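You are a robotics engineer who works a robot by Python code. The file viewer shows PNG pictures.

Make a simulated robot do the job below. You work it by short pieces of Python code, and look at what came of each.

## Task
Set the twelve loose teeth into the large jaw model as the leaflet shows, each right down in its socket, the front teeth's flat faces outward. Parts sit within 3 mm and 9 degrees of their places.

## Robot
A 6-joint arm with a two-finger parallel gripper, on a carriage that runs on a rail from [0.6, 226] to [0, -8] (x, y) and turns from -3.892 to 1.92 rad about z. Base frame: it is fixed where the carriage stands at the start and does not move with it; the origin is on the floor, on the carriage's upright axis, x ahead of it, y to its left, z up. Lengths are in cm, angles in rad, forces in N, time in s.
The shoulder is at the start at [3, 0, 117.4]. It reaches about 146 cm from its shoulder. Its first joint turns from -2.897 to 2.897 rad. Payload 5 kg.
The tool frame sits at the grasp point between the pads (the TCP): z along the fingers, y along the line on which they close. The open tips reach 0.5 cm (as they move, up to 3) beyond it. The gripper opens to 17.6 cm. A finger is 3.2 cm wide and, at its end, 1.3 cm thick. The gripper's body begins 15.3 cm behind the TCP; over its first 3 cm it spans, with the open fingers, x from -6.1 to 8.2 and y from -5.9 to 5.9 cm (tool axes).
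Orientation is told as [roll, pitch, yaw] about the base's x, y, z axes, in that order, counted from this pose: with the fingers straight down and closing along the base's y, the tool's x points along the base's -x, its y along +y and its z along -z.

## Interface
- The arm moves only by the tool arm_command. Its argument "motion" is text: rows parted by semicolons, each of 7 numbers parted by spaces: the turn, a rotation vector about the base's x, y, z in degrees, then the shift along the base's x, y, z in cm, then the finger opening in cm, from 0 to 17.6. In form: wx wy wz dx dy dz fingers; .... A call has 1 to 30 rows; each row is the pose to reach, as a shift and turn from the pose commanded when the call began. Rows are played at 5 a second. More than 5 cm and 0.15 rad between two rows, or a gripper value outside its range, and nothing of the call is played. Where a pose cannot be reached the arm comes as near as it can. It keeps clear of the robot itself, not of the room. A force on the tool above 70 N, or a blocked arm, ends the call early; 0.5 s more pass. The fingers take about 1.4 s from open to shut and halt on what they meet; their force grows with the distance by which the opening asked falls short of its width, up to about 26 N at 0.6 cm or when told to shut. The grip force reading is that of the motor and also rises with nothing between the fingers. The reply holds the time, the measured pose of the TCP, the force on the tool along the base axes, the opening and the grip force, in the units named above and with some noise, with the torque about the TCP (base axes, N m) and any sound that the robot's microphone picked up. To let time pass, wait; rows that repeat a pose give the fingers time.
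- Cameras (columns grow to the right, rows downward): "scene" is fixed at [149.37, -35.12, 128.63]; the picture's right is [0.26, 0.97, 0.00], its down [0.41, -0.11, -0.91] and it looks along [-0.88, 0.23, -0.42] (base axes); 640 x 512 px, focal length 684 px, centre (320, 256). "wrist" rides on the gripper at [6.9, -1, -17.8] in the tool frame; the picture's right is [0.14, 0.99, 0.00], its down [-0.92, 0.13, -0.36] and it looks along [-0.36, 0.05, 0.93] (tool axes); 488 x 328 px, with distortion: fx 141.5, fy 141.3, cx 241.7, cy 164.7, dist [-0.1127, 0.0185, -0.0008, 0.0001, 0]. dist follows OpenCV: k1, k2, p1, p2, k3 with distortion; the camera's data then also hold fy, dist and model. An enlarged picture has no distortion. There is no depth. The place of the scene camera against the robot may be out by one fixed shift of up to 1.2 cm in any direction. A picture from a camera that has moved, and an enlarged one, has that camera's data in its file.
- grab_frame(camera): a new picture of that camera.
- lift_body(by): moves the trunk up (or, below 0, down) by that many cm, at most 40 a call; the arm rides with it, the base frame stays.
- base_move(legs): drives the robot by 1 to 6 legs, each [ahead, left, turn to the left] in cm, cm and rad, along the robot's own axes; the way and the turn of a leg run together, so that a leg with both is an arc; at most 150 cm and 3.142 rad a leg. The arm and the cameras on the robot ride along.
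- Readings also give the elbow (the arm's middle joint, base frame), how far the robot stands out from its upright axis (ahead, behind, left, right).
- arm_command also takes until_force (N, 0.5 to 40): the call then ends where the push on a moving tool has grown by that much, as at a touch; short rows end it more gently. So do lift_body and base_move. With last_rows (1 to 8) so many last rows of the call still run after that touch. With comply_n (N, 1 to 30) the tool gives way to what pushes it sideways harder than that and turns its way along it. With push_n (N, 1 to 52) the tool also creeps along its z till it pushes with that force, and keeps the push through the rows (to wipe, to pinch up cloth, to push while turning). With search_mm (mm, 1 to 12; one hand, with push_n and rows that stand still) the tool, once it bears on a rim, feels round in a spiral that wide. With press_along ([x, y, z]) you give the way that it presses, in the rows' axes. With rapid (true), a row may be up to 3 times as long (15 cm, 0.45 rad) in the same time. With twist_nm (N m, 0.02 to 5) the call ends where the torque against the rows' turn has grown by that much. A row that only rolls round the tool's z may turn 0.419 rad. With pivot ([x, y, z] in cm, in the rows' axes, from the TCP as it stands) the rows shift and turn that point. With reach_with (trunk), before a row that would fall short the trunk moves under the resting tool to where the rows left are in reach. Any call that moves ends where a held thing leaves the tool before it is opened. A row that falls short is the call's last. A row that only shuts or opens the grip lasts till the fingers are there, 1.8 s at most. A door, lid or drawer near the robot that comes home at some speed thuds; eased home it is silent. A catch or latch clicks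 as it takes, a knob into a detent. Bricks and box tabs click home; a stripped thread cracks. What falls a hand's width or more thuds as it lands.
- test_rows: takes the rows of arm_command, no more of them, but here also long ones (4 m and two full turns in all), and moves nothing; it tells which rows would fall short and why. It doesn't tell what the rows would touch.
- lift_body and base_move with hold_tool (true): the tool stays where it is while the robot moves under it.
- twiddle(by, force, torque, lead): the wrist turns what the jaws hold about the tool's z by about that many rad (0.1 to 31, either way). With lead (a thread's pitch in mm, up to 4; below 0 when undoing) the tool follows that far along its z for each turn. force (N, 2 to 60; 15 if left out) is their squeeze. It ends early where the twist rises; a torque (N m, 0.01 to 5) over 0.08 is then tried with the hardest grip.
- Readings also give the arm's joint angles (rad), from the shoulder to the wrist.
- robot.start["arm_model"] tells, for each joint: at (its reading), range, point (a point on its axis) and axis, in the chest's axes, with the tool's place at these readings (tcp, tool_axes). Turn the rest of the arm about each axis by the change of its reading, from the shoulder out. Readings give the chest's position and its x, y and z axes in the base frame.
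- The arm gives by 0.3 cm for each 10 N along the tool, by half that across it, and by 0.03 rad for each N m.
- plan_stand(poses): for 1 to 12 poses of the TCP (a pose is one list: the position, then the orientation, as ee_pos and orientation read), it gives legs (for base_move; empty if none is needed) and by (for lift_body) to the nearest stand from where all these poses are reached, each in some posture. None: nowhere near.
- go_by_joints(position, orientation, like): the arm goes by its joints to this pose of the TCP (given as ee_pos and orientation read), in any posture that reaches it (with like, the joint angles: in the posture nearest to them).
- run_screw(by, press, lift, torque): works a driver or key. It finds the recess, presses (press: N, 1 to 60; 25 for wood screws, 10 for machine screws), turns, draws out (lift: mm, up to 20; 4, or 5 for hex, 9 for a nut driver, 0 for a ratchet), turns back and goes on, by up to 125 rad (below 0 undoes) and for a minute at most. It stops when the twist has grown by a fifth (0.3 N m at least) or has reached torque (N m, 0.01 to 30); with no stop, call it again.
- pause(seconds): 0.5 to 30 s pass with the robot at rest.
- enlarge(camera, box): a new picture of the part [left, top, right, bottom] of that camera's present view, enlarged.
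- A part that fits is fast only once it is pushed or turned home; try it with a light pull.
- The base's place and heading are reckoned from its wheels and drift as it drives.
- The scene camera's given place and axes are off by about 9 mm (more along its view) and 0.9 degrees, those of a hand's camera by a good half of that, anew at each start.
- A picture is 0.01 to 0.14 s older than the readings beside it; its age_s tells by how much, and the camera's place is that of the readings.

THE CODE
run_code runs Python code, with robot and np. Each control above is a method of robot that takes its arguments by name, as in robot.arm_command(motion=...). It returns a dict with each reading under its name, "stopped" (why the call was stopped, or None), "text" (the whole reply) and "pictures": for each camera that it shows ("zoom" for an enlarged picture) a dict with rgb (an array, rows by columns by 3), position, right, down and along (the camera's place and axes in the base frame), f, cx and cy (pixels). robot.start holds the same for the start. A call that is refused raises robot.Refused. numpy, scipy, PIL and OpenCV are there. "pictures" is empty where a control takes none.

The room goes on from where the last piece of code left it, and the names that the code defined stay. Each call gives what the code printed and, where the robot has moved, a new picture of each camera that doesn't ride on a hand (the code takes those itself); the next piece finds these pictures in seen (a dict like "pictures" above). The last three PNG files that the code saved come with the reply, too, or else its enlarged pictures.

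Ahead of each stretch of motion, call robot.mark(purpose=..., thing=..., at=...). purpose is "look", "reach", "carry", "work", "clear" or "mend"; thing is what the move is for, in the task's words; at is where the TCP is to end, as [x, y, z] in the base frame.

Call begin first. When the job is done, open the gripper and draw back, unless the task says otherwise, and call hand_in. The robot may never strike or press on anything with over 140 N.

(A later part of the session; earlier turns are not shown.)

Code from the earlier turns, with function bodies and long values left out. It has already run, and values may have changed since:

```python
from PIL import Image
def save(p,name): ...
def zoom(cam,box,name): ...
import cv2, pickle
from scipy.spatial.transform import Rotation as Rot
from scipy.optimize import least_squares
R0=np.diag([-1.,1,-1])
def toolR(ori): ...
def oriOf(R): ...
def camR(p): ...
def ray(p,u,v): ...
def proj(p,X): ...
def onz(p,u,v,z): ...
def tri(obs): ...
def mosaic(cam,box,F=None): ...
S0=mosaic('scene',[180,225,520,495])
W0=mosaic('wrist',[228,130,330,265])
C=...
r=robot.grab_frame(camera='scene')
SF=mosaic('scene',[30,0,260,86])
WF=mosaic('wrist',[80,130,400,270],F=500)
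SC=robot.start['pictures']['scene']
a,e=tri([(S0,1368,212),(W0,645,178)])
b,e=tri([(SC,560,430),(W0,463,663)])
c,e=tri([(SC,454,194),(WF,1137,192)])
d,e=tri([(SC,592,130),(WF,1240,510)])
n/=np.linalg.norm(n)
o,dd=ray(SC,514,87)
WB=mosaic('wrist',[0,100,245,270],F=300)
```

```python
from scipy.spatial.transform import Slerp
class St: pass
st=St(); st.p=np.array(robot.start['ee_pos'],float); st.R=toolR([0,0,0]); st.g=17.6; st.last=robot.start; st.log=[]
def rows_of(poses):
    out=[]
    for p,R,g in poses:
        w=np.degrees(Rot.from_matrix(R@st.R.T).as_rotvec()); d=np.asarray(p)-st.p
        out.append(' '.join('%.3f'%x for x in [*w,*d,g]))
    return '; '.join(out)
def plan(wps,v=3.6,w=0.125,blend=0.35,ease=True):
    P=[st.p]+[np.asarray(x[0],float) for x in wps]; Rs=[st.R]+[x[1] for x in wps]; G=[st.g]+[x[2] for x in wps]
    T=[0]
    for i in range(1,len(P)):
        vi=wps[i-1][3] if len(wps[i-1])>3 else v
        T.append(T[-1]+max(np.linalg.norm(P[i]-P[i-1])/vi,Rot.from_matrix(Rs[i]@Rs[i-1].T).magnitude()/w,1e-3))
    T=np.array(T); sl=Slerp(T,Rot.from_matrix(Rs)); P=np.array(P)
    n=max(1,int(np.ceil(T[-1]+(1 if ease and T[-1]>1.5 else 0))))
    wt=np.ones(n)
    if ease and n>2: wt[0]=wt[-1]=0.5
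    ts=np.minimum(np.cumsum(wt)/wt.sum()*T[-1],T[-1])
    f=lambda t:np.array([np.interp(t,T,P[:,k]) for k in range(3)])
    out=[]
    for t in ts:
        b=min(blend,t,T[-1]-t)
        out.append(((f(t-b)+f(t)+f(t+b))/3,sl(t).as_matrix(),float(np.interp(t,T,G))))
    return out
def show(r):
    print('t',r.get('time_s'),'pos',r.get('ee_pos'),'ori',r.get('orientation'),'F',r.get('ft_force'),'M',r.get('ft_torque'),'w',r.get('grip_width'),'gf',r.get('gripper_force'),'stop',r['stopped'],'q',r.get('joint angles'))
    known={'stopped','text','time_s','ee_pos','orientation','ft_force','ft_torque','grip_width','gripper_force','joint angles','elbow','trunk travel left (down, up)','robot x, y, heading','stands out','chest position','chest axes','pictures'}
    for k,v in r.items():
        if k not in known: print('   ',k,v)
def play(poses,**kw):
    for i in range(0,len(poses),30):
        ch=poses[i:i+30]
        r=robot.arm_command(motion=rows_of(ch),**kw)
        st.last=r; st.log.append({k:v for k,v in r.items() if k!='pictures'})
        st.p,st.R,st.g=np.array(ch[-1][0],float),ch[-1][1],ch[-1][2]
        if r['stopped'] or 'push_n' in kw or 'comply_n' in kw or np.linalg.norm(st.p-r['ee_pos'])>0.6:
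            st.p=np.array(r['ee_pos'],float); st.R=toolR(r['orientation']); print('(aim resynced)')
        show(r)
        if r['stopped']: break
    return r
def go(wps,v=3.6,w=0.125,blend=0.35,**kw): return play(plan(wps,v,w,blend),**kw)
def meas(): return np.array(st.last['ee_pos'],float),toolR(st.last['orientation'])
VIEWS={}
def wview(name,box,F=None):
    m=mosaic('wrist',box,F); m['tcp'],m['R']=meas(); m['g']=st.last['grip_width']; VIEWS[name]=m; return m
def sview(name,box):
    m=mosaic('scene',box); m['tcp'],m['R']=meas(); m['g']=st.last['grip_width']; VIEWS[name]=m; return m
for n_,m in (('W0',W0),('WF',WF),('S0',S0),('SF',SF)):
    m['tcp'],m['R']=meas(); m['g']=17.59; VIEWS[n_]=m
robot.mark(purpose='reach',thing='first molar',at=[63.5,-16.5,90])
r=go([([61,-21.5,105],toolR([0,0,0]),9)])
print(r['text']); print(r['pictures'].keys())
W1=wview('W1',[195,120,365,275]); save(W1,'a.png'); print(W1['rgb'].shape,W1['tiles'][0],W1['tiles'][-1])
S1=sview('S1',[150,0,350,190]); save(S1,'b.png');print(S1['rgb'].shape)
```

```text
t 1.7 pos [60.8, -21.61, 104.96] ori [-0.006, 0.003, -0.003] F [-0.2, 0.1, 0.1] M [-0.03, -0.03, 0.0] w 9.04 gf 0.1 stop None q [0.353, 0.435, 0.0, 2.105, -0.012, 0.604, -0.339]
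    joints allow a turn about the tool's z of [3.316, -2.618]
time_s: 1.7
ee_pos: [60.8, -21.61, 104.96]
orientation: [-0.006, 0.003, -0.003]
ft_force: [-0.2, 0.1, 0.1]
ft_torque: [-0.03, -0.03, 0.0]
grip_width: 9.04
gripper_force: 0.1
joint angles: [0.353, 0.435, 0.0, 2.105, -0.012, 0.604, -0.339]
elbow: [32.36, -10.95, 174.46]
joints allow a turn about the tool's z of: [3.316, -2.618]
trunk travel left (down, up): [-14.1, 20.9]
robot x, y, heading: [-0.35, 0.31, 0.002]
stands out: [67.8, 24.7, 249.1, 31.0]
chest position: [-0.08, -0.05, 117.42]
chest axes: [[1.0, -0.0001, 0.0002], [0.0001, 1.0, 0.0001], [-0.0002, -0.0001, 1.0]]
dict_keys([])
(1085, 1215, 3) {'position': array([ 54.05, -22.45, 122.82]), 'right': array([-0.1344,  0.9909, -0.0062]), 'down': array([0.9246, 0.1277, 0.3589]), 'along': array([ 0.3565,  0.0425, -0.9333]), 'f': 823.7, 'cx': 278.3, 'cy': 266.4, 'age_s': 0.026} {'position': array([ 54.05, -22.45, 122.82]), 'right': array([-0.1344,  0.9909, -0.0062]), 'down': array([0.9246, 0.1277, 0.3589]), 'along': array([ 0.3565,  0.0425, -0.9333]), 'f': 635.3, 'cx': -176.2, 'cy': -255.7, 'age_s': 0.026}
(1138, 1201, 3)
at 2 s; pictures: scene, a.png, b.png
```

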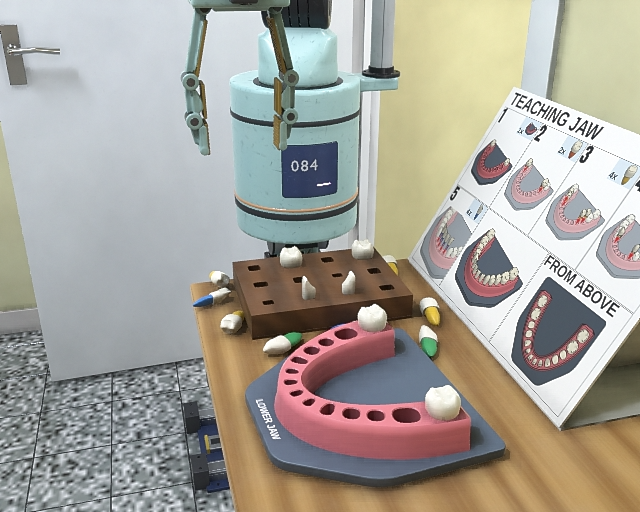

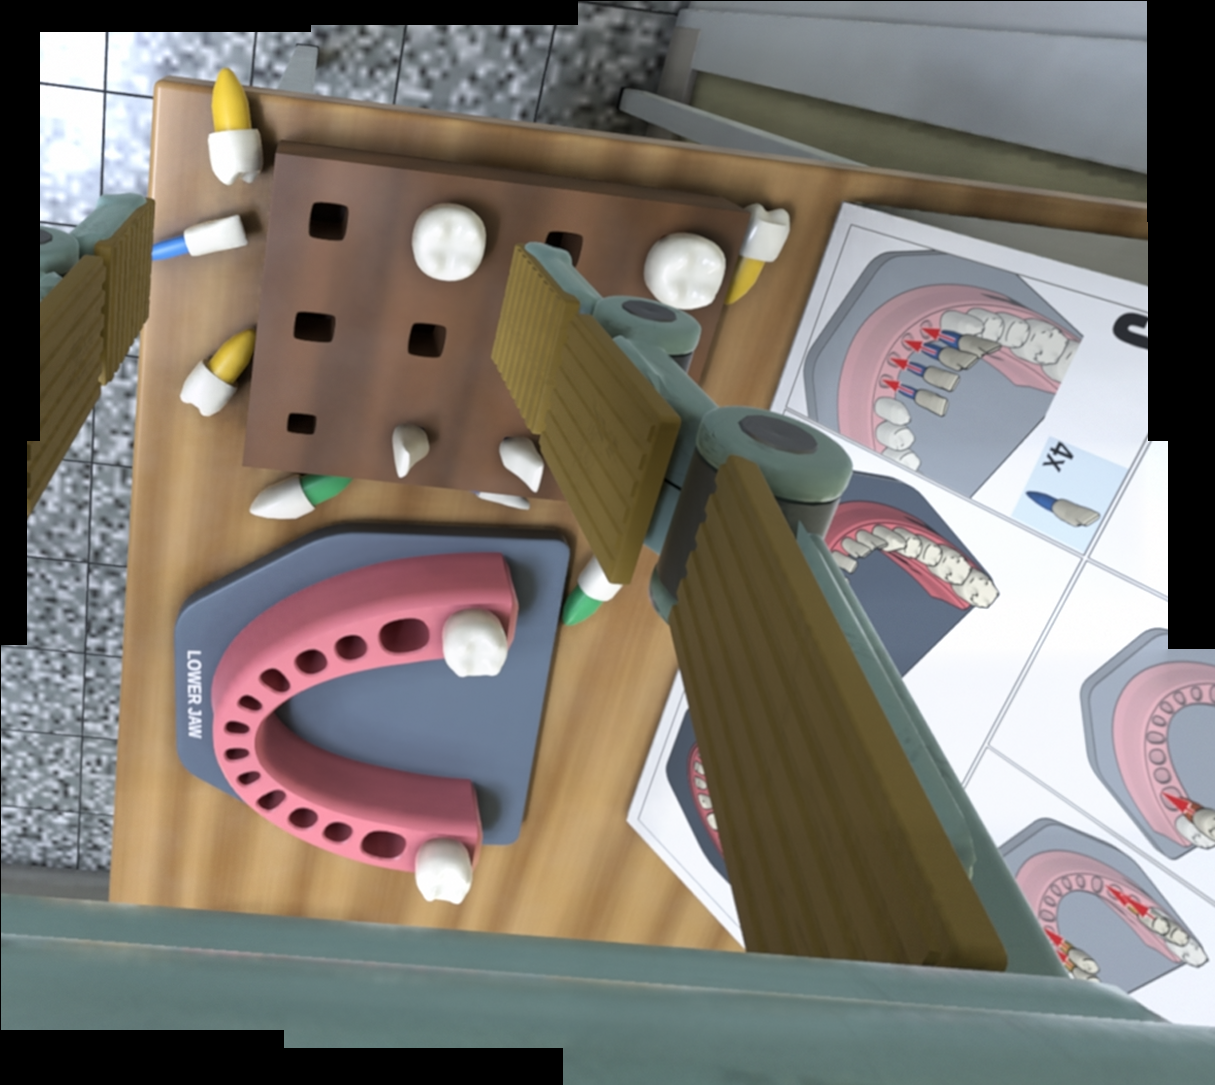

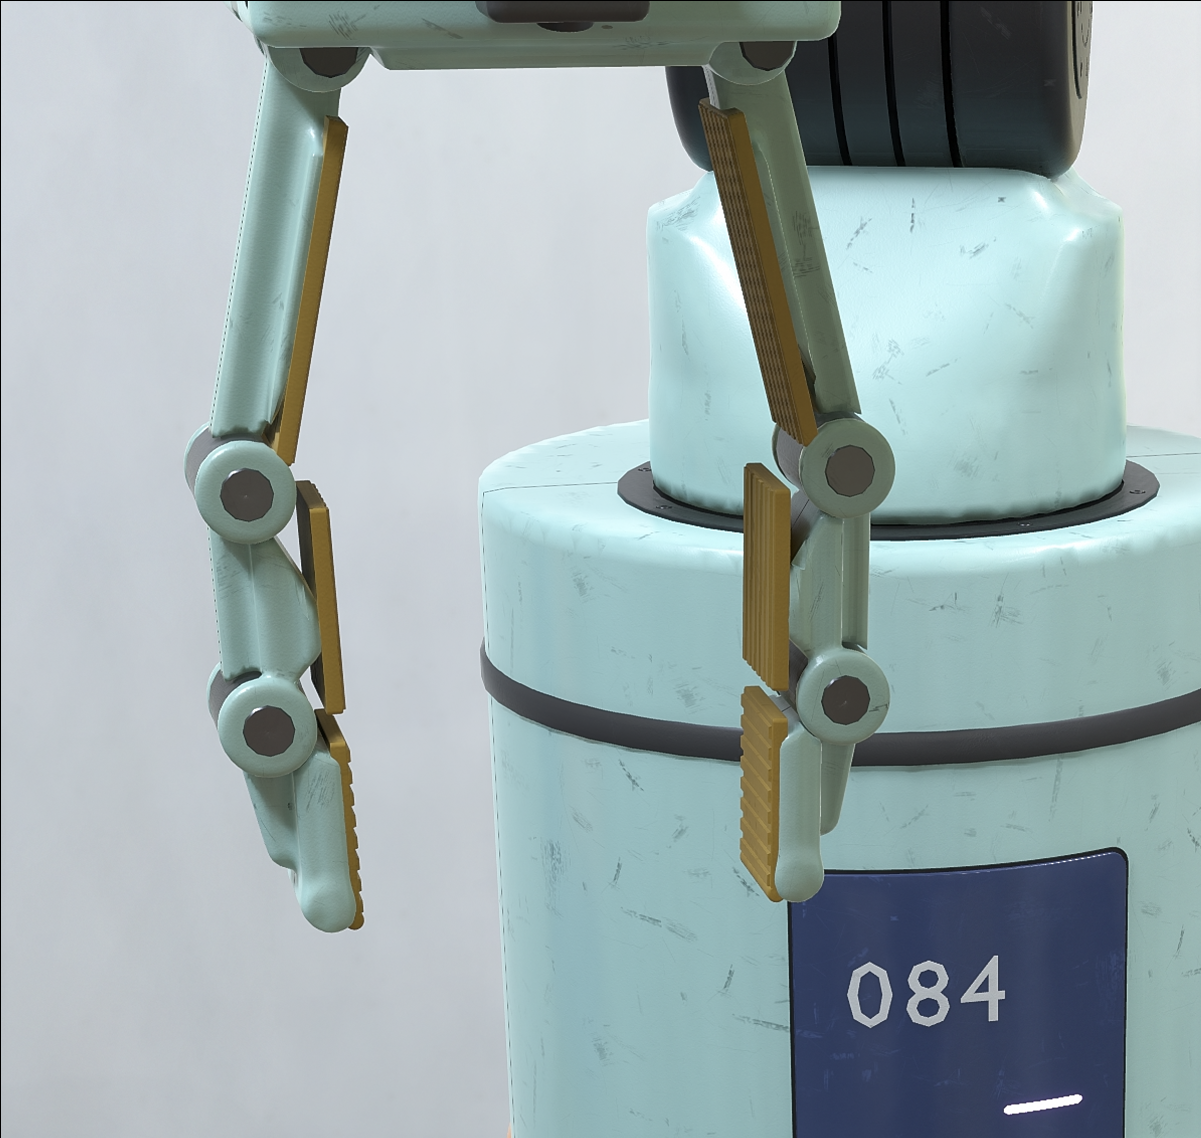

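```python
W1b=wview('W1b',[120,140,300,230],F=600)
r=go([([63.6,-16.45,95.5],toolR([0,0,0]),4.6)])
W2=wview('W2',[150,115,340,275]); save(W2,'a.png'); print(W2['rgb'].shape,W2['tiles'][0],W2['tiles'][-1])
S2=sview('S2',[220,40,350,280]); save(S2,'b.png');print(S2['rgb'].shape)
```

```text
t 3.2 pos [63.51, -16.68, 95.64] ori [0.001, 0.002, -0.003] F [-0.7, 0.0, 0.7] M [-0.03, -0.01, 0.01] w 4.56 gf 0.1 stop None q [0.269, 0.571, 0.0, 2.136, 0.002, 0.438, -0.267]
    joints allow a turn about the tool's z of [3.142, -2.618]
(1080, 1351, 3) {'position': array([ 56.69, -17.6 , 113.37]), 'right': array([-0.1369,  0.9906,  0.0013]), 'down': array([0.9243, 0.1273, 0.3598]), 'along': array([ 0.3562,  0.0505, -0.933 ]), 'f': 784.3, 'cx': 541.7, 'cy': 294.9, 'age_s': 0.026} {'position': array([ 56.69, -17.6 , 113.37]), 'right': array([-0.1369,  0.9906,  0.0013]), 'down': array([0.9243, 0.1273, 0.3598]), 'along': array([ 0.3562,  0.0505, -0.933 ]), 'f': 664.0, 'cx': -58.2, 'cy': -265.1, 'age_s': 0.026}
(1437, 782, 3)
at 3 s; pictures: scene, a.png, b.png
```

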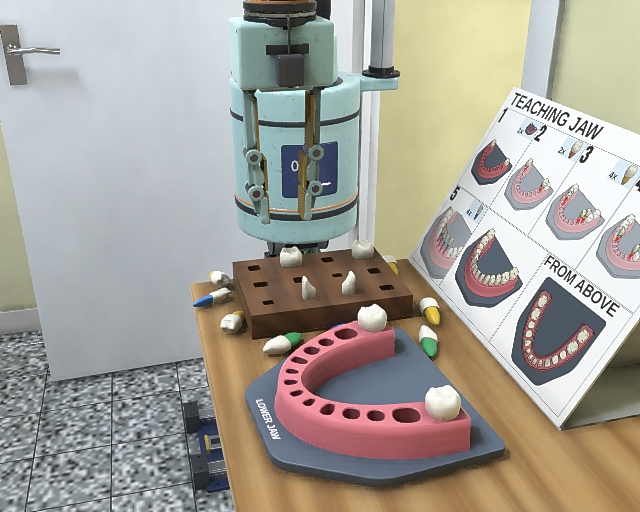

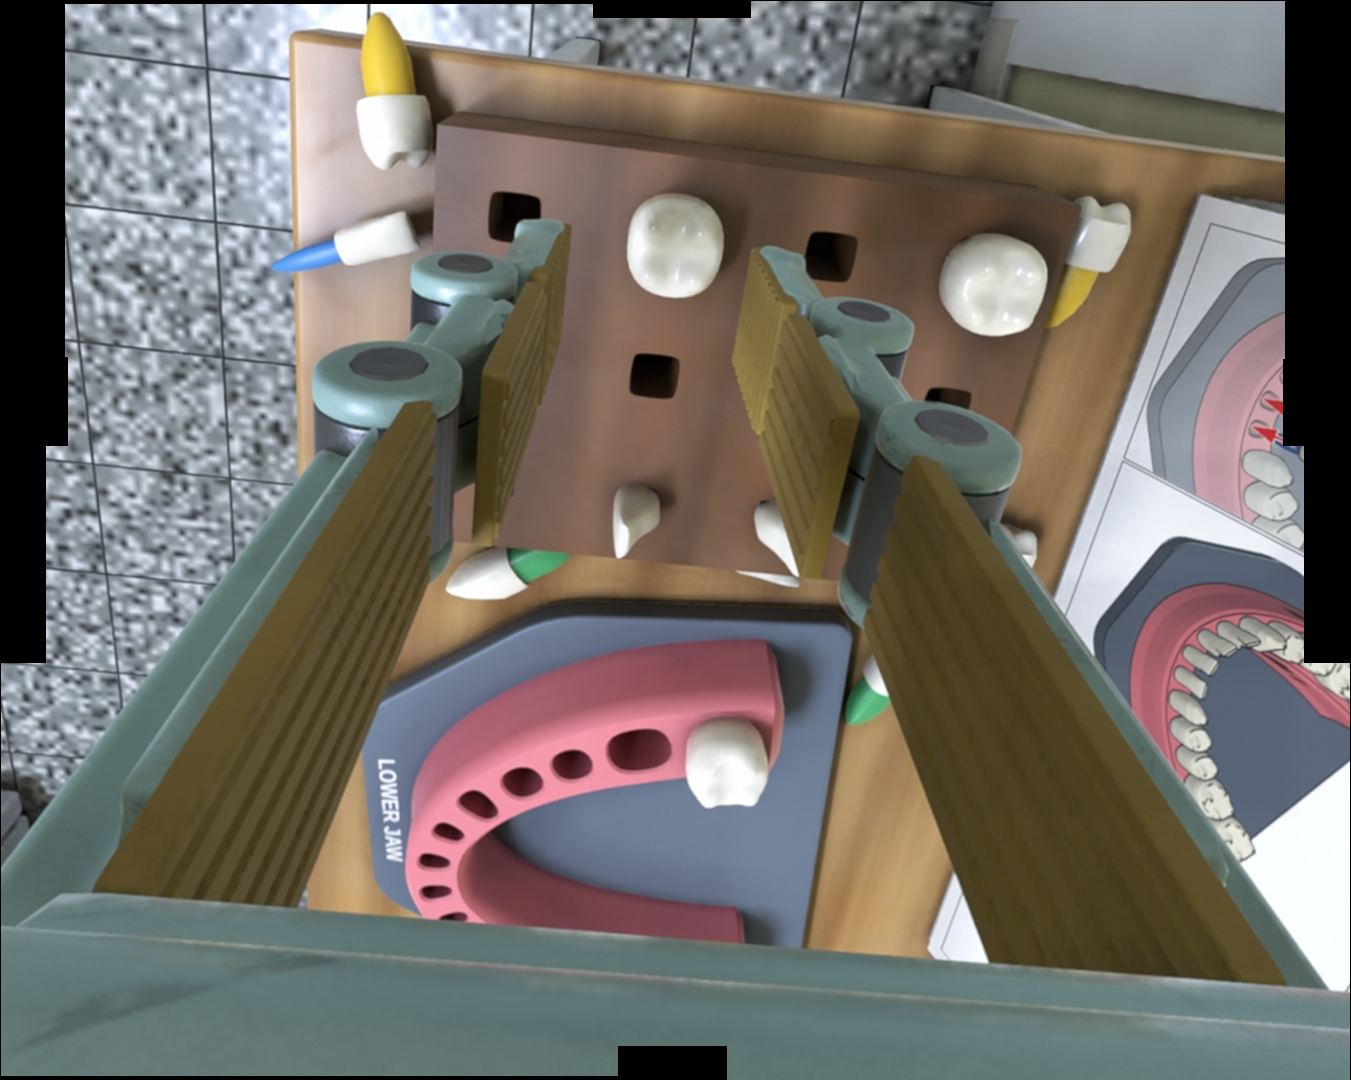

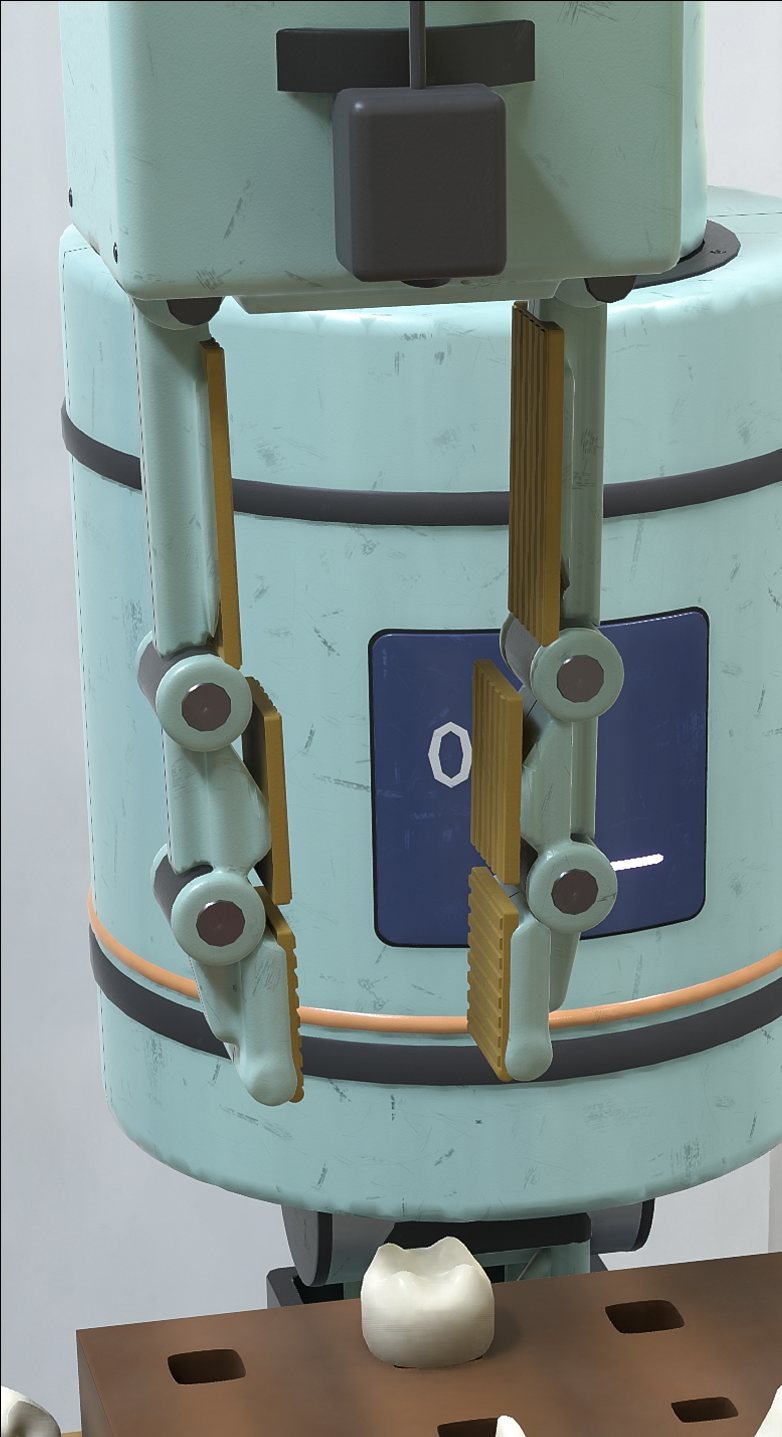

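```python
from scipy import ndimage as ndi
def blob(p,u,v,rad,frac=0.75,ch=0,dbg=None):
    im=p['rgb'][...,ch].astype(np.float32); h,w=im.shape
    x0,x1,y0,y1=int(u-rad),int(u+rad),int(v-rad),int(v+rad)
    if x0<0 or y0<0 or x1>=w or y1>=h:
        x0,y0,x1,y1=max(x0,0),max(y0,0),min(x1,w),min(y1,h)
    sub=cv2.GaussianBlur(im[y0:y1,x0:x1],(0,0),0.7)
    ref=np.percentile(sub,65)
    for it in range(3):
        lab,n=ndi.label(sub<frac*ref); l=lab[int(v)-y0,int(u)-x0]
        if l==0: return None
        m=ndi.binary_fill_holes(lab==l)
        ring=ndi.binary_dilation(m,iterations=5)&~ndi.binary_dilation(m,iterations=2)
        if ring.sum()==0: return None
        ref=np.median(sub[ring])
    if m[0].any() or m[-1].any() or m[:,0].any() or m[:,-1].any(): return None
    ys,xs=np.nonzero(m)
    cs,_=cv2.findContours(m.astype(np.uint8),cv2.RETR_EXTERNAL,cv2.CHAIN_APPROX_NONE); c=max(cs,key=len)[:,0]+[x0,y0]
    if dbg is not None: dbg[c[:,1],c[:,0]]=(0,255,0)
    return np.array([xs.mean()+x0,ys.mean()+y0]),c
hand={
'S0':{**{k:v[0] for k,v in C.items() if k[0] in 'HAB'},'H13':(1163,274)},
'W0':{**{k:v[1] for k,v in C.items() if k[0] in 'HAB'},'H11':(329,280)},
'W1':{'H00':(328,220),'H10':(314,326),'H11':(426,339),'H20':(301,423),'A6':(404,635),'A5':(351,646),'A4':(311,661),'A3':(275,680),'A2':(250,702),'A1':(237,727),'B1':(236,753),'B2':(249,778),'B3':(271,799),'B4':(302,818),'B5':(337,831),'B6':(383,844)},
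'W2':{'H11':(654,375),'H02':(831,256),'A6':(640,750),'A5':(571,764),'A4':(521,782),'A3':(477,804),'A2':(448,831),'A1':(433,860),'B1':(435,891)}}
OBS={}
def extract(name,pts,dbg=None):
    p=VIEWS[name]; OBS.setdefault(name,{})
    for k,(u,v) in pts.items():
        sc=p['cam']=='scene'
        if k[0]=='H': b=blob(p,u,v,70 if sc else 45,0.72,0,dbg)
        elif k[0]=='k': b=blob(p,u,v,36 if sc else 50,0.78,1,dbg)
        else: b=blob(p,u,v,(110 if k[1]=='6' else 70) if sc else 55,0.78,0,dbg)
        if b is None: print('miss',name,k)
        else: OBS[name][k]=b
hand['SF']={'kL2':(190,70),'kR2':(1227,46)}
hand['S1']={'kL1':(246,495),'kL2':(270,730),'kR1':(850,470),'kR2':(846,699)}
hand['S2']={'kL1':(206,706),'kL2':(220,923),'kR1':(579,678),'kR2':(575,892)}
hand['W2'].update({'kL1':(388,363),'kL2':(464,263),'kR1':(951,426),'kR2':(863,310)})
hand['W1'].update({'kR1':(777,433),'kR2':(648,310)})
dbgs={}
for n_,pts in hand.items():
    dbgs[n_]=VIEWS[n_]['rgb'].copy(); extract(n_,pts,dbgs[n_])
    print(n_,{k:(OBS[n_][k][0]-pts[k]).round(1).tolist() for k in pts if k in OBS[n_]})
Image.fromarray(dbgs['W2'][150:950,280:1080]).save('a.png');Image.fromarray(dbgs['S0'][200:1200:2,380:1480:2]).save('b.png')
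```

```text
S0 {'H00': [-0.3, 0.2], 'H02': [-0.2, 0.4], 'H10': [0.3, 0.2], 'H12': [-0.0, 0.2], 'H20': [-0.2, 0.3], 'H23': [0.2, 0.5], 'A6': [0.3, 4.2], 'A5': [-1.8, 3.4], 'A4': [-0.5, 4.1], 'A3': [-2.1, 4.9], 'A2': [-2.3, 3.8], 'A1': [-2.1, 3.7], 'B1': [-1.3, 2.9], 'B2': [0.6, 4.4], 'B3': [2.1, 4.8], 'B4': [-1.6, 4.7], 'B5': [-1.8, 4.5], 'B6': [1.4, 4.4], 'H13': [1.3, 0.9]}
W0 {'H00': [-0.2, 0.9], 'H02': [0.0, 0.4], 'H10': [-0.2, 0.3], 'H12': [0.1, 0.2], 'H20': [-0.3, -0.4], 'H23': [0.1, 0.2], 'A6': [-0.7, -0.1], 'A5': [-0.2, 0.4], 'A4': [-1.1, 0.8], 'A3': [-0.3, 0.6], 'A2': [0.3, 0.0], 'A1': [-0.8, 0.9], 'B1': [-0.9, 0.5], 'B2': [-1.0, 0.1], 'B3': [-0.3, 0.0], 'B4': [-0.3, -0.2], 'B5': [-0.5, 0.5], 'B6': [0.3, -0.1], 'H11': [0.3, 0.4]}
W1 {'H00': [0.0, 0.9], 'H10': [0.2, 0.5], 'H11': [0.4, 0.8], 'H20': [0.6, 0.3], 'A6': [-0.3, 0.4], 'A5': [-0.7, 1.2], 'A4': [-0.5, 0.5], 'A3': [-0.4, 0.2], 'A2': [-0.5, 1.1], 'A1': [-0.9, 0.5], 'B1': [-0.4, 0.7], 'B2': [-1.0, -0.5], 'B3': [-0.1, 0.5], 'B4': [0.5, -0.3], 'B5': [0.2, 0.7], 'B6': [-0.2, 0.2], 'kR1': [0.5, 0.9], 'kR2': [0.7, 0.8]}
W2 {'H11': [-0.1, 0.5], 'H02': [-0.9, -0.3], 'A6': [-1.3, -0.3], 'A5': [0.4, 0.5], 'A4': [0.6, -0.1], 'A3': [0.6, 0.6], 'A2': [-0.6, 0.8], 'A1': [-0.4, 1.1], 'B1': [-0.5, 0.5], 'kL1': [0.7, 0.6], 'kL2': [1.3, 0.3], 'kR1': [-0.8, 0.4], 'kR2': [0.6, 1.1]}
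SF {'kL2': [-0.2, 0.7], 'kR2': [0.2, 0.3]}
S1 {'kL1': [0.8, -0.0], 'kL2': [-1.2, 1.1], 'kR1': [-0.6, 0.4], 'kR2': [-0.6, 1.0]}
S2 {'kL1': [0.3, 1.2], 'kL2': [0.4, 0.4], 'kR1': [1.0, 0.5], 'kR2': [-0.5, -0.2]}
at 3 s; pictures: a.png, b.png
```

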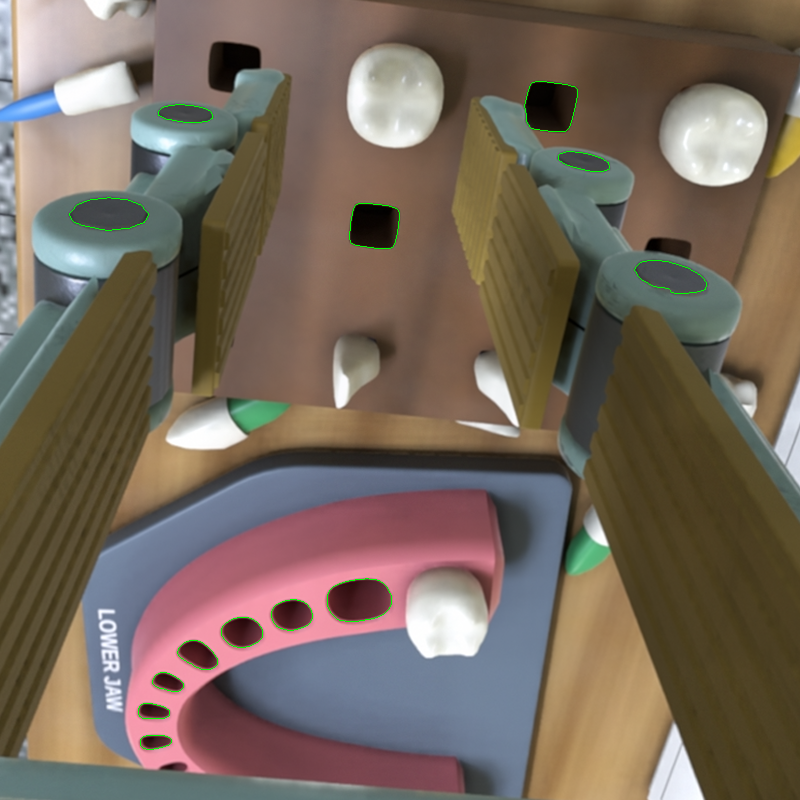

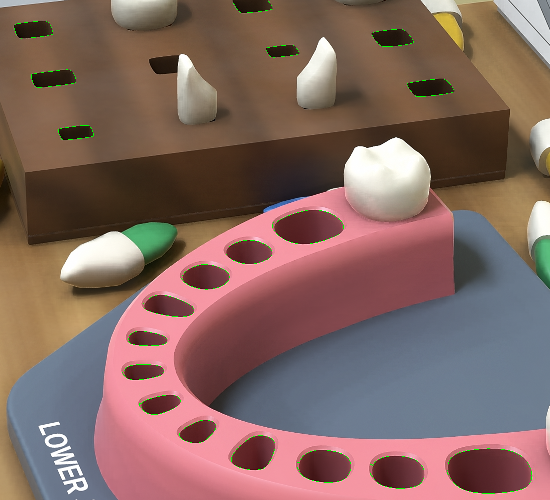

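```python
MS=[]
for n_ in('W0','W1','W2'):
    m=VIEWS[n_]; MS.append((m['R'].T@(m['position']-m['tcp']),m['R'].T@camR(m))); print(MS[-1][0].round(3),MS[-1][1].T.round(4).tolist())
def mount():
    return np.mean([a for a,b in MS],0),Rot.from_matrix([b for a,b in MS]).mean().as_matrix()
MP,MR=mount()
def toolpose(m):
    R=Rot.from_matrix(camR(m)).as_matrix()@MR.T; return m['position']-R@MP,R
PAIR={'SF':'W0','S1':'W1','S2':'W2'}
def knuckle(P,k,g,side):
    s=-1 if k[1]=='L' else 1
    z=P['kz'][int(k[2])-1]+np.sqrt(P['L'][0]**2-(g/2-P['L'][1])**2)-P['L'][0]
    return np.array([side*P['kx'][int(k[2])-1],s*(g/2+P['ky'][int(k[2])-1]),z])+P['ko']
def corr(p,P=None,name=None):
    P=P or CAL; q=dict(p)
    if p['cam']=='scene':
        R=Rot.from_rotvec(P['sr']).as_matrix()@Rot.from_matrix(camR(p)).as_matrix(); q['position']=p['position']+P['sp']; q['f']=p['f']*(1+P['fs'][0])
    else:
        t,Rt=vpose(p,P,name)
        R=Rt@Rot.from_rotvec(P['wr']).as_matrix()@MR; q['position']=t+Rt@(MP+P['wp']); q['f']=p['f']*(1+P['fs'][1])
    q['right'],q['down'],q['along']=R.T; return q
def vpose(p,P,name):
    t,Rt=toolpose(p)
    if name and 'v'+name in P:
        d=P['v'+name]; t=t+d[:3]; Rt=Rot.from_rotvec(d[3:6]).as_matrix()@Rt
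    return t,Rt
KSIDE={}
def bundle(P0=None,verbose=True):
    pri={'sp':(np.zeros(3),1.0),'sr':(np.zeros(3),0.015),'wp':(np.zeros(3),0.4),'wr':(np.zeros(3),0.008),'fs':(np.zeros(2),0.002),
     'kx':(np.array([1.6,1.6]),0.2),'ky':(np.array([1.5,1.5]),0.5),'kz':(np.array([-6.,-1.5]),1.5),'L':(np.array([9.5,3.]),1.),'ko':(np.zeros(3),0.02),'zH':(np.array([86.5]),3),'zS':(np.array([87.3]),3),'sb':(np.zeros(1),2.)}
    for n_,o in OBS.items():
        if VIEWS[n_]['cam']=='wrist': pri['v'+n_]=(np.zeros(7),np.array([.02]*3+[.0007]*3+[.03]))
        for k in o:
            if k[0]!='k' and k not in pri:
                pri[k]=(onz(VIEWS[n_],*o[k][0],86.5 if k[0]=='H' else 87.3)[:2],10)
    keys=list(pri); sz=[len(pri[k][0]) for k in keys]; ix=np.cumsum([0]+sz)
    un=lambda x:{k:x[ix[i]:ix[i+1]] for i,k in enumerate(keys)}
    mu=np.concatenate([pri[k][0] for k in keys]); sg=np.concatenate([np.ones(s)*pri[k][1] for k,s in zip(keys,sz)])
    def res(x,rep=False):
        P=un(x); out=[(x-mu)/sg]
        for n_,o in OBS.items():
            if not o: continue
            p=VIEWS[n_]; q=corr(p,P,n_); X=[];s=[];b=[]
            wn=PAIR.get(n_,n_)
            if VIEWS[wn]['cam']=='wrist': t,Rt=vpose(VIEWS[wn],P,wn); g=VIEWS[wn]['g']+(P['v'+wn][6] if 'v'+wn in P else 0)
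            for k in o:
                if k[0]=='k':
                    side=np.sign((q['position']-t)@Rt[:,0]); X.append(t+Rt@knuckle(P,k,g,side)); s.append(1.5);b.append(0)
                else:
                    X.append([*P[k],P['zH'][0] if k[0]=='H' else P['zS'][0]]); s.append(0.7 if p['cam']=='scene' else 0.5); b.append(P['sb'][0] if k[0]!='H' and p['cam']=='scene' else 0)
            e=proj(q,np.array(X))-np.array([o[k][0] for k in o]); e[:,1]+=b
            if rep: print(n_,'rms',np.sqrt((e**2).mean()).round(2),{k:ee.round(1).tolist() for k,ee in zip(o,e) if np.abs(ee).max()>1.5})
            out.append((e/np.array(s)[:,None]).ravel())
        return np.concatenate(out)
    x0=np.concatenate([P0[k] if P0 and k in P0 else pri[k][0] for k in keys])
    sol=least_squares(res,x0,x_scale=np.minimum(sg,0.1),loss='soft_l1',f_scale=2.)
    P=un(sol.x); sd=un(np.sqrt(np.diag(np.linalg.inv(sol.jac.T@sol.jac))))
    if verbose:
        res(sol.x,True)
        for k in keys: print(k,P[k].round(4 if k[0] in 'swf' else 3).tolist(),'' if k[0]=='v' else sd[k].round(3).tolist())
    return P
CAL=bundle()
```

```text
[  6.967  -0.919 -17.844] [[0.1396, 0.9903, 0.0007], [-0.9233, 0.1304, -0.3614], [-0.3579, 0.0498, 0.9324]]
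[  6.801  -0.967 -17.834] [[0.1374, 0.9905, 0.0007], [-0.9231, 0.1283, -0.3624], [-0.3592, 0.0492, 0.9319]]
[  6.853  -0.923 -17.717] [[0.1399, 0.9902, -0.0], [-0.9232, 0.1304, -0.3615], [-0.3579, 0.0506, 0.9323]]
code13:13: RuntimeWarning: invalid value encountered in sqrt
  z=P['kz'][int(k[2])-1]+np.sqrt(P['L'][0]**2-(g/2-P['L'][1])**2)-P['L'][0]
S0 rms 0.13 {}
W0 rms 0.12 {}
W1 rms 0.33 {'kR1': [-0.8, -1.5]}
W2 rms 0.37 {}
SF rms 0.65 {}
S1 rms 0.58 {}
S2 rms 0.46 {}
sp [1.0069, -0.2679, -0.2073] [0.217, 0.219, 0.375]
sr [0.0025, -0.0019, -0.0083] [0.001, 0.001, 0.002]
wp [0.2413, -0.1821, -0.0817] [0.077, 0.031, 0.349]
wr [-0.0071, 0.0037, 0.0114] [0.001, 0.002, 0.002]
fs [0.0, 0.0002] [0.002, 0.002]
kx [1.697, 1.694] [0.078, 0.076]
ky [1.92, 1.798] [0.023, 0.021]
kz [-6.548, -1.551] [0.352, 0.353]
L [8.552, 2.774] [0.382, 0.159]
ko [-0.0, 0.001, -0.0] [0.02, 0.02, 0.02]
zH [85.579] [0.358]
zS [86.59] [0.359]
sb [-0.442] [1.736]
H00 [63.786, -21.263] [0.067, 0.037]
H02 [63.827, -10.475] [0.07, 0.046]
H10 [68.983, -21.276] [0.065, 0.04]
H12 [69.02, -10.491] [0.072, 0.049]
H20 [74.188, -21.293] [0.066, 0.046]
H23 [74.24, -5.107] [0.077, 0.059]
A6 [85.708, -14.431] [0.073, 0.063]
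A5 [86.853, -17.153] [0.073, 0.065]
A4 [88.079, -19.17] [0.074, 0.067]
A3 [89.608, -20.967] [0.076, 0.07]
A2 [91.393, -22.189] [0.078, 0.074]
A1 [93.274, -22.769] [0.081, 0.078]
B1 [95.232, -22.622] [0.083, 0.082]
B2 [96.999, -21.761] [0.086, 0.085]
B3 [98.577, -20.279] [0.088, 0.088]
B4 [99.806, -18.278] [0.09, 0.089]
B5 [100.702, -16.105] [0.092, 0.091]
B6 [101.423, -13.231] [0.095, 0.092]
H13 [69.038, -5.081] [0.081, 0.059]
vW0 [0.009, -0.017, 0.008, 0.0, -0.001, -0.0, 0.002] 
H11 [69.006, -15.89] [0.065, 0.041]
vW1 [-0.007, 0.032, -0.057, 0.0, 0.001, 0.001, 0.013] 
vW2 [-0.002, -0.01, 0.032, -0.0, -0.0, -0.001, -0.013]
at 3 s; pictures: none, as the robot has not moved
```

```python
def cv(n): return corr(VIEWS[n],CAL,n)
def onplane(p,u,v,pt,n):
    o,d=ray(p,u,v); return o+d*((pt-o)@n)/(d@n)
t,Rt=vpose(W2,CAL,'W2'); print(t,oriOf(Rt))
def tl(X): return (Rt.T@(X-t)).round(2)
for s,w in(((504,1078),(733,362)),((470,1030),(755,250)),((508,908),(752,425))):
    X,e=tri([(cv('S2'),*s),(cv('W2'),*w)]);print(tl(X),e)
for uv in [(272,1105),(528,1081),(553,1055),(505,1055),(247,1078),(304,1085),(170,920),(618,890),(548,940)]:
    print(uv,tl(onplane(cv('S2'),*uv,t+Rt@[-1.3,0,0],Rt[:,0])))
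# ortho map
def ortho(p,z,xr,yr,s=40):
    xs=np.arange(xr[0],xr[1],1/s);ys=np.arange(yr[0],yr[1],1/s)
    X=np.stack([*np.meshgrid(xs,ys,indexing='ij'),np.full((len(xs),len(ys)),z)],-1)
    uv=proj(p,X).astype(np.float32); im=cv2.remap(p['rgb'],uv[...,0],uv[...,1],cv2.INTER_CUBIC)
    for x in range(int(np.ceil(xr[0])),int(np.ceil(xr[1]))):
        for y in range(int(np.ceil(yr[0])),int(np.ceil(yr[1]))):
            cv2.circle(im,(int(round((y-yr[0])*s)),int(round((x-xr[0])*s))),1,(0,255,255),-1)
        cv2.putText(im,str(x),(0,int((x-xr[0])*s)+4),0,0.4,(255,255,0))
    for y in range(int(np.ceil(yr[0])),int(np.ceil(yr[1])),1 if s>35 else 2): cv2.putText(im,str(y),(int((y-yr[0])*s)-12,12),0,0.35,(255,255,0))
    return im
zH=CAL['zH'][0]
print([onz(cv('W2'),*uv,zH+1.1).round(2) for uv in [(627,245),(723,245),(678,193),(674,297)]])
print([onz(cv('W2'),*uv,zH+1.1).round(2) for uv in [(940,285),(1047,280),(994,233),(994,335)]])
print([onplane(cv('S2'),*uv,np.array([63.8,-15.87,0]),np.array([.97,-.22,0])).round(2) for uv in [(361,1300),(495,1300),(425,1258)]])
for k in ['A6','A5','A4','A3','A2','A1','B1','B2','B3','B4','B5','B6','H00','H10','H20']:
    out=[]
    for n_ in('S0','W0','W1'):
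        c=np.array([onz(cv(n_),*uv,CAL['zS'][0] if k[0]!='H' else zH)[:2] for uv in OBS[n_][k][1]],np.float32)
        m=cv2.moments(c-c.mean(0)); cov=np.array([[m['mu20'],m['mu11']],[m['mu11'],m['mu02']]])/m['m00']; ev,V=np.linalg.eigh(cov)
        out.append((round(np.degrees(np.arctan2(V[1,1],V[0,1]))%180,1),np.ptp(c@V,axis=0).round(2).tolist()))
    print(k,out)
Image.fromarray(ortho(cv('W0'),82.8,(56,106),(-33,6),25)).save('a.png')
```

```text
[ 63.52160354 -16.66158425  95.58825831] [ 0.00133768  0.00210544 -0.00277713]
[-1.62  2.37  2.85] [0.041, 0.041]
[1.51 2.37 2.84] [0.013, 0.013]
[-1.4   2.45 -1.19] [0.137, 0.137]
(272, 1105) [-1.3  -2.98  3.07]
(528, 1081) [-1.3   3.06  3.11]
(553, 1055) [-1.3   3.66  2.52]
(505, 1055) [-1.3   2.51  2.4 ]
(247, 1078) [-1.3  -3.54  2.34]
(304, 1085) [-1.3  -2.22  2.65]
(170, 920) [-1.3  -5.14 -1.62]
(618, 890) [-1.3   5.21 -1.38]
(548, 940) [-1.3   3.55 -0.32]
[array([ 63.99, -17.42,  86.68]), array([ 63.61, -14.31,  86.68]), array([ 62.09, -16.  ,  86.68]), array([ 65.58, -15.66,  86.68])]
[array([64.08, -6.92, 86.68]), array([63.48, -3.42, 86.68]), array([62.13, -5.61, 86.68]), array([65.61, -4.65, 86.68])]
[array([ 63.45, -17.4 ,  86.69]), array([ 64.16, -14.28,  86.64]), array([ 63.8 , -15.89,  87.77])]
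A6 [(np.float64(101.5), [2.28, 2.68]), (np.float64(112.6), [2.35, 2.72]), (np.float64(111.8), [2.33, 2.75])]
A5 [(np.float64(69.8), [1.7, 1.76]), (np.float64(146.8), [1.73, 1.81]), (np.float64(145.3), [1.75, 1.82])]
A4 [(np.float64(70.5), [1.69, 1.81]), (np.float64(161.1), [1.77, 1.82]), (np.float64(142.9), [1.71, 1.76])]
A3 [(np.float64(50.4), [1.21, 1.92]), (np.float64(48.4), [1.29, 1.88]), (np.float64(48.0), [1.33, 1.91])]
A2 [(np.float64(64.5), [0.9, 1.41]), (np.float64(61.5), [1.01, 1.36]), (np.float64(66.0), [1.04, 1.4])]
A1 [(np.float64(82.8), [0.91, 1.44]), (np.float64(86.1), [1.03, 1.39]), (np.float64(86.9), [1.0, 1.43])]
B1 [(np.float64(101.5), [0.92, 1.4]), (np.float64(107.3), [0.99, 1.42]), (np.float64(108.5), [0.97, 1.47])]
B2 [(np.float64(122.8), [0.95, 1.37]), (np.float64(125.6), [0.96, 1.43]), (np.float64(127.1), [0.95, 1.44])]
B3 [(np.float64(140.3), [1.25, 1.85]), (np.float64(140.6), [1.24, 1.91]), (np.float64(138.6), [1.25, 1.89])]
B4 [(np.float64(70.0), [1.66, 1.75]), (np.float64(143.3), [1.71, 1.79]), (np.float64(140.7), [1.72, 1.77])]
B5 [(np.float64(66.4), [1.67, 1.76]), (np.float64(143.6), [1.68, 1.75]), (np.float64(126.0), [1.75, 1.82])]
B6 [(np.float64(78.7), [2.27, 2.72]), (np.float64(80.6), [2.35, 2.71]), (np.float64(86.2), [2.36, 2.71])]
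H00 [(np.float64(83.9), [1.78, 1.79]), (np.float64(58.7), [2.04, 2.07]), (np.float64(13.5), [1.87, 1.89])]
H10 [(np.float64(90.1), [1.5, 1.95]), (np.float64(87.8), [1.5, 1.97]), (np.float64(90.3), [1.51, 1.95])]
H20 [(np.float64(89.0), [1.14, 1.45]), (np.float64(91.0), [1.18, 1.47]), (np.float64(90.9), [1.17, 1.46])]
at 3 s; pictures: a.png
```

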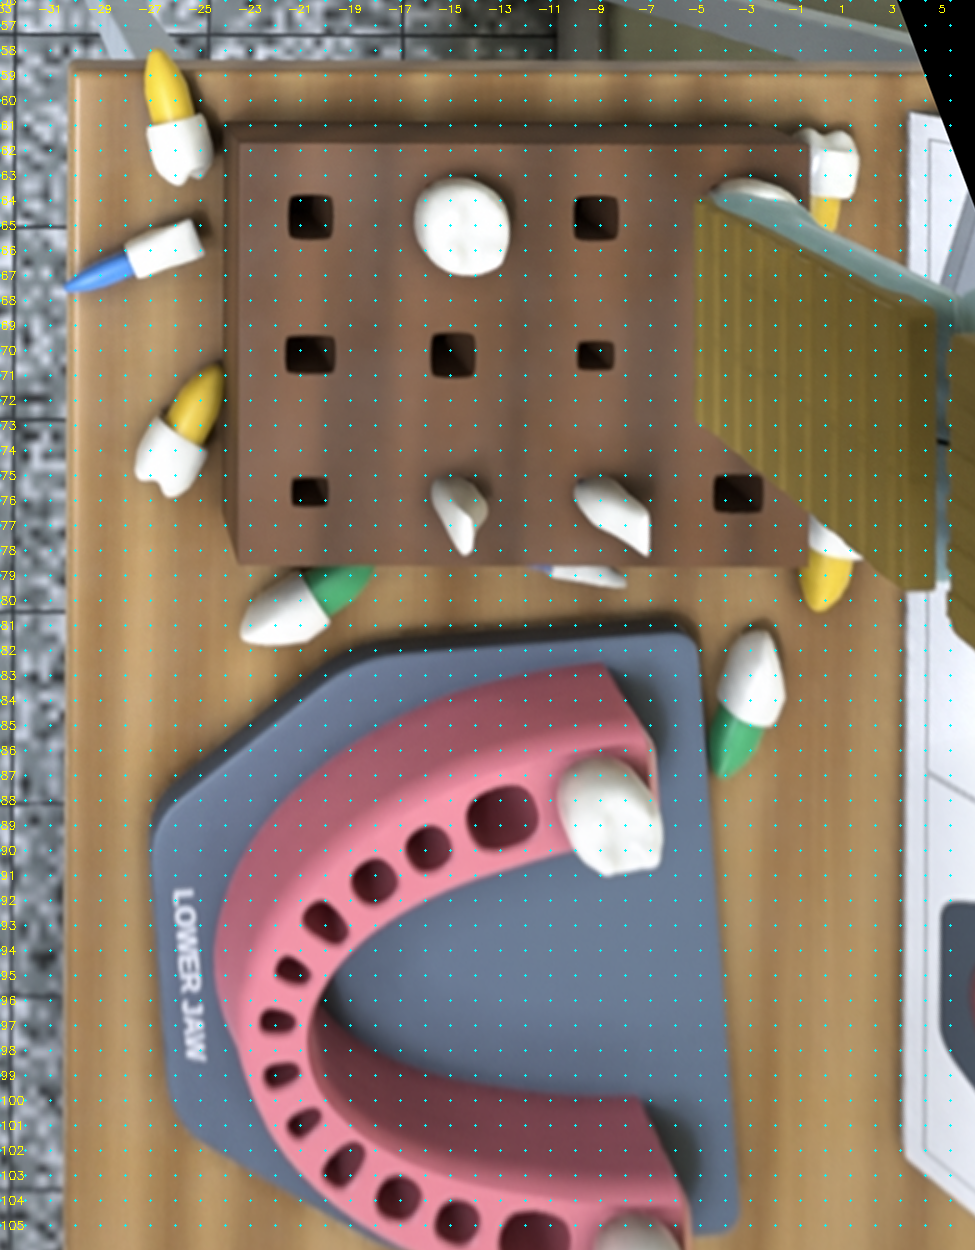

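```python
st.p=st.p+np.array([-0.1,-0.17,0.05])
def precise():
    p=robot.grab_frame(camera='wrist')['pictures']['wrist']; t,R=meas()
    MS.append((R.T@(p['position']-t),R.T@camR(p)))
    t2,R2=toolpose(p); print('   tool',t2.round(2),oriOf(R2).round(4),'minus aim',(t2-st.p).round(2),Rot.from_matrix(R2@st.R.T).as_rotvec().round(4)); return t2,R2
robot.mark(purpose='reach',thing='first molar',at=[63.8,-15.87,89.0])
Rd=toolR([0,0,0])
r=go([([63.8,-15.87,92],Rd,4.4),([63.8,-15.87,89.0],Rd,4.2)],v=2.0)
precise()
W3=wview('W3',[170,115,330,240]); save(W3,'a.png')
S3=sview('S3',[237,195,344,281]); save(S3,'b.png')
```

```text
t 4.7 pos [63.81, -15.72, 88.89] ori [0.003, 0.002, -0.003] F [0.3, 0.9, -0.4] M [0.02, 0.04, -0.03] w 4.24 gf 0.1 stop None q [0.255, 0.668, 0.0, 2.152, 0.009, 0.323, -0.258]
    joints allow a turn about the tool's z of [3.142, -2.793]
   tool [ 63.83 -15.69  89.01] [ 0.0052  0.0004 -0.0047] minus aim [0.03 0.18 0.01] [ 0.0052  0.0004 -0.0047]
at 5 s; pictures: scene, a.png, b.png
```

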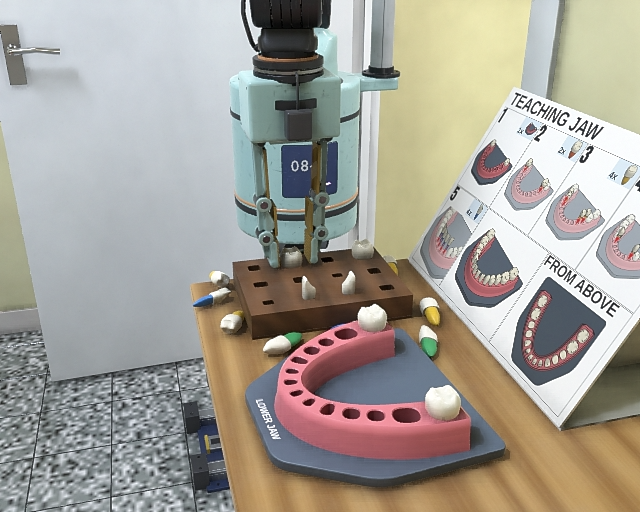

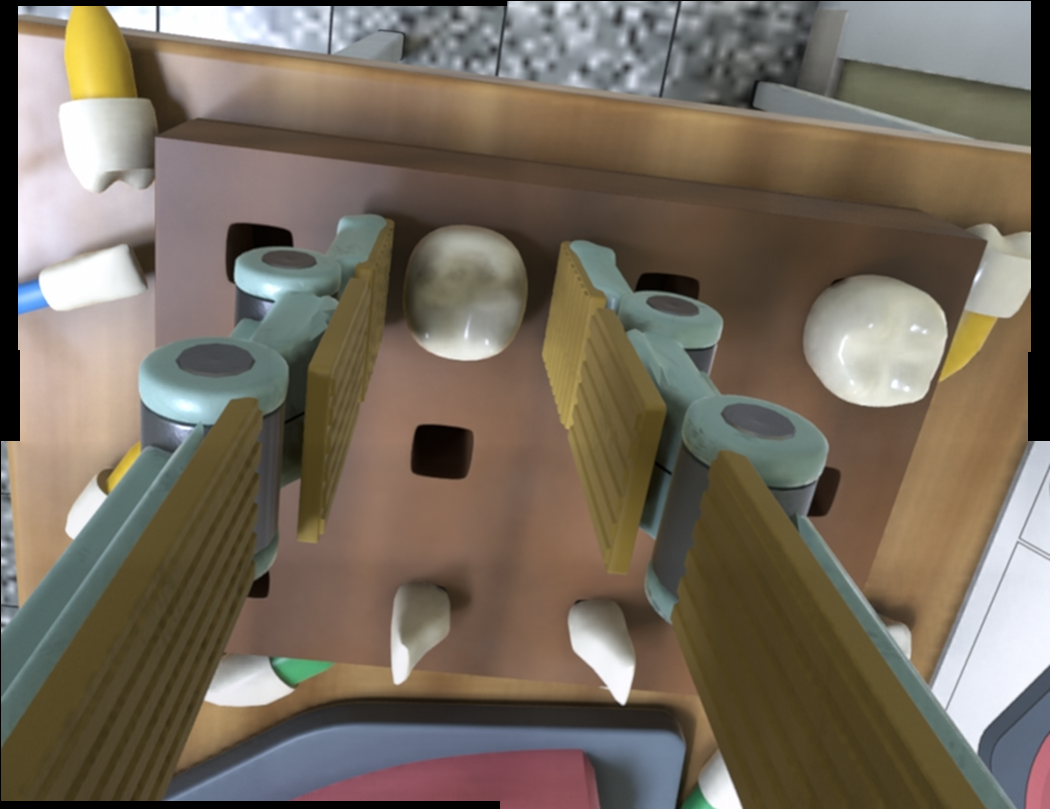

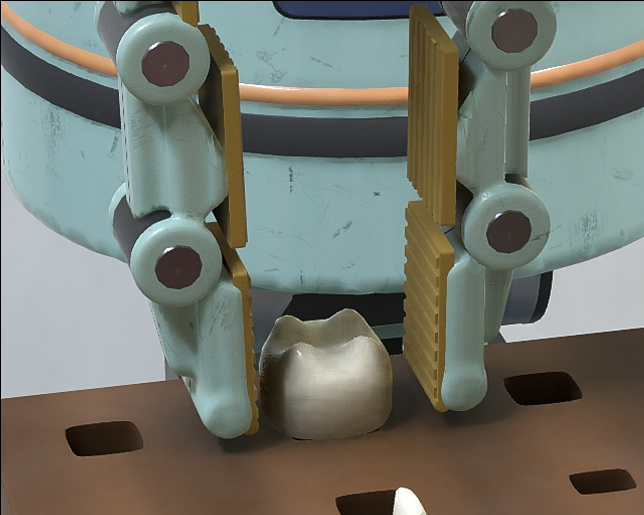

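```python
def fz(k): return CAL['zH'][0] if k[0]=='H' else CAL['zS'][0]
OUT={}
for k in CAL:
    if k[0] in 'HAB':
        n_=[n for n in('W1','W0','S0') if k in OBS[n]][0]
        OUT[k]=np.array([onz(cv(n_),*uv,fz(k))[:2] for uv in OBS[n_][k][1]])-CAL[k]
FILLED=set()
def auto(name,wn=None,tol=9):
    p=VIEWS[name]; q=corr(p); pts={}; area={}
    h,w=p['rgb'].shape[:2]
    if p['cam']=='scene': PAIR[name]=wn
    t,Rt=toolpose(VIEWS[wn or name]); g=VIEWS[wn or name]['g']
    if p['cam']=='wrist':
        for k in OUT:
            if k in FILLED: continue
            c=np.c_[OUT[k]+CAL[k],np.full(len(OUT[k]),fz(k))]
            if (c[0]-q['position'])@q['along']<3: continue
            pts[k]=proj(q,[*CAL[k],fz(k)]); area[k]=cv2.contourArea(proj(q,c).astype(np.float32))
    for k in('kL1','kL2','kR1','kR2'):
        c=knuckle(CAL,k,g,np.sign((q['position']-t)@Rt[:,0])); a=np.linspace(0,6.283,24)
        pts[k]=proj(q,t+Rt@c); area[k]=cv2.contourArea(proj(q,t+(c+0.58*np.c_[0*a,np.cos(a),np.sin(a)])@Rt.T).astype(np.float32))
    OBS[name]={}
    for k,(u,v) in pts.items():
        if not(15<u<w-15 and 15<v<h-15): continue
        b=blob(p,u,v,np.sqrt(area[k])*1.25+12,{'H':0.72,'k':0.78}.get(k[0],0.78),1 if k[0]=='k' else 0)
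        if b is None: continue
        ar=cv2.contourArea(b[1].astype(np.float32))/area[k]
        if np.linalg.norm(b[0]-(u,v))<tol*(2 if p['cam']=='scene' else 1) and 0.88<ar<1.13: OBS[name][k]=b
    print(name,{k:(b[0]-pts[k]).round(1).tolist() for k,b in OBS[name].items()})
auto('W3');auto('S3','W3')
p=st.p+[0,-0.1,0]
r=play([(p,Rd,3.3),(p,Rd,2.3),(p,Rd,2.3)])
precise()
robot.mark(purpose='carry',thing='first molar',at=[85.7,-14.43,90.2])
if 2.6<r['grip_width']<3.4:
    r=go([(p+[0,0,5.5],Rd,2.3)],v=1.5)
    precise()
    W4=wview('W4',[170,115,330,275]); save(W4,'a.png')
    S4=sview('S4',[237,140,344,281]); save(S4,'b.png')
```

```text
W3 {'H11': [1.3, -0.8], 'kL2': [-0.2, -0.7], 'kR2': [-0.3, -0.6]}
S3 {}
t 5.8 pos [63.72, -15.72, 89.03] ori [0.003, 0.002, -0.003] F [0.0, 0.1, -0.1] M [-0.01, 0.01, 0.02] w 3.1 gf 25.5 stop None q [0.257, 0.668, 0.0, 2.154, 0.01, 0.323, -0.262]
    mean force [0.15, -0.1, -0.04]
    joints allow a turn about the tool's z of [3.142, -2.793]
   tool [ 63.76 -15.76  88.93] [ 0.0055  0.0021 -0.005 ] minus aim [-0.04  0.21 -0.07] [ 0.0055  0.0021 -0.005 ]
t 7.3 pos [63.83, -15.81, 94.47] ori [0.003, 0.002, -0.003] F [0.3, -0.1, -0.5] M [0.01, 0.05, -0.01] w 3.1 gf 25.1 stop None q [0.257, 0.588, 0.0, 2.136, 0.007, 0.421, -0.26]
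    joints allow a turn about the tool's z of [3.142, -2.618]
   tool [ 63.9  -15.76  94.5 ] [ 0.0054  0.0029 -0.0042] minus aim [ 0.1   0.21 -0.  ] [ 0.0054  0.0029 -0.0042]
at 7 s; pictures: scene, a.png, b.png
```

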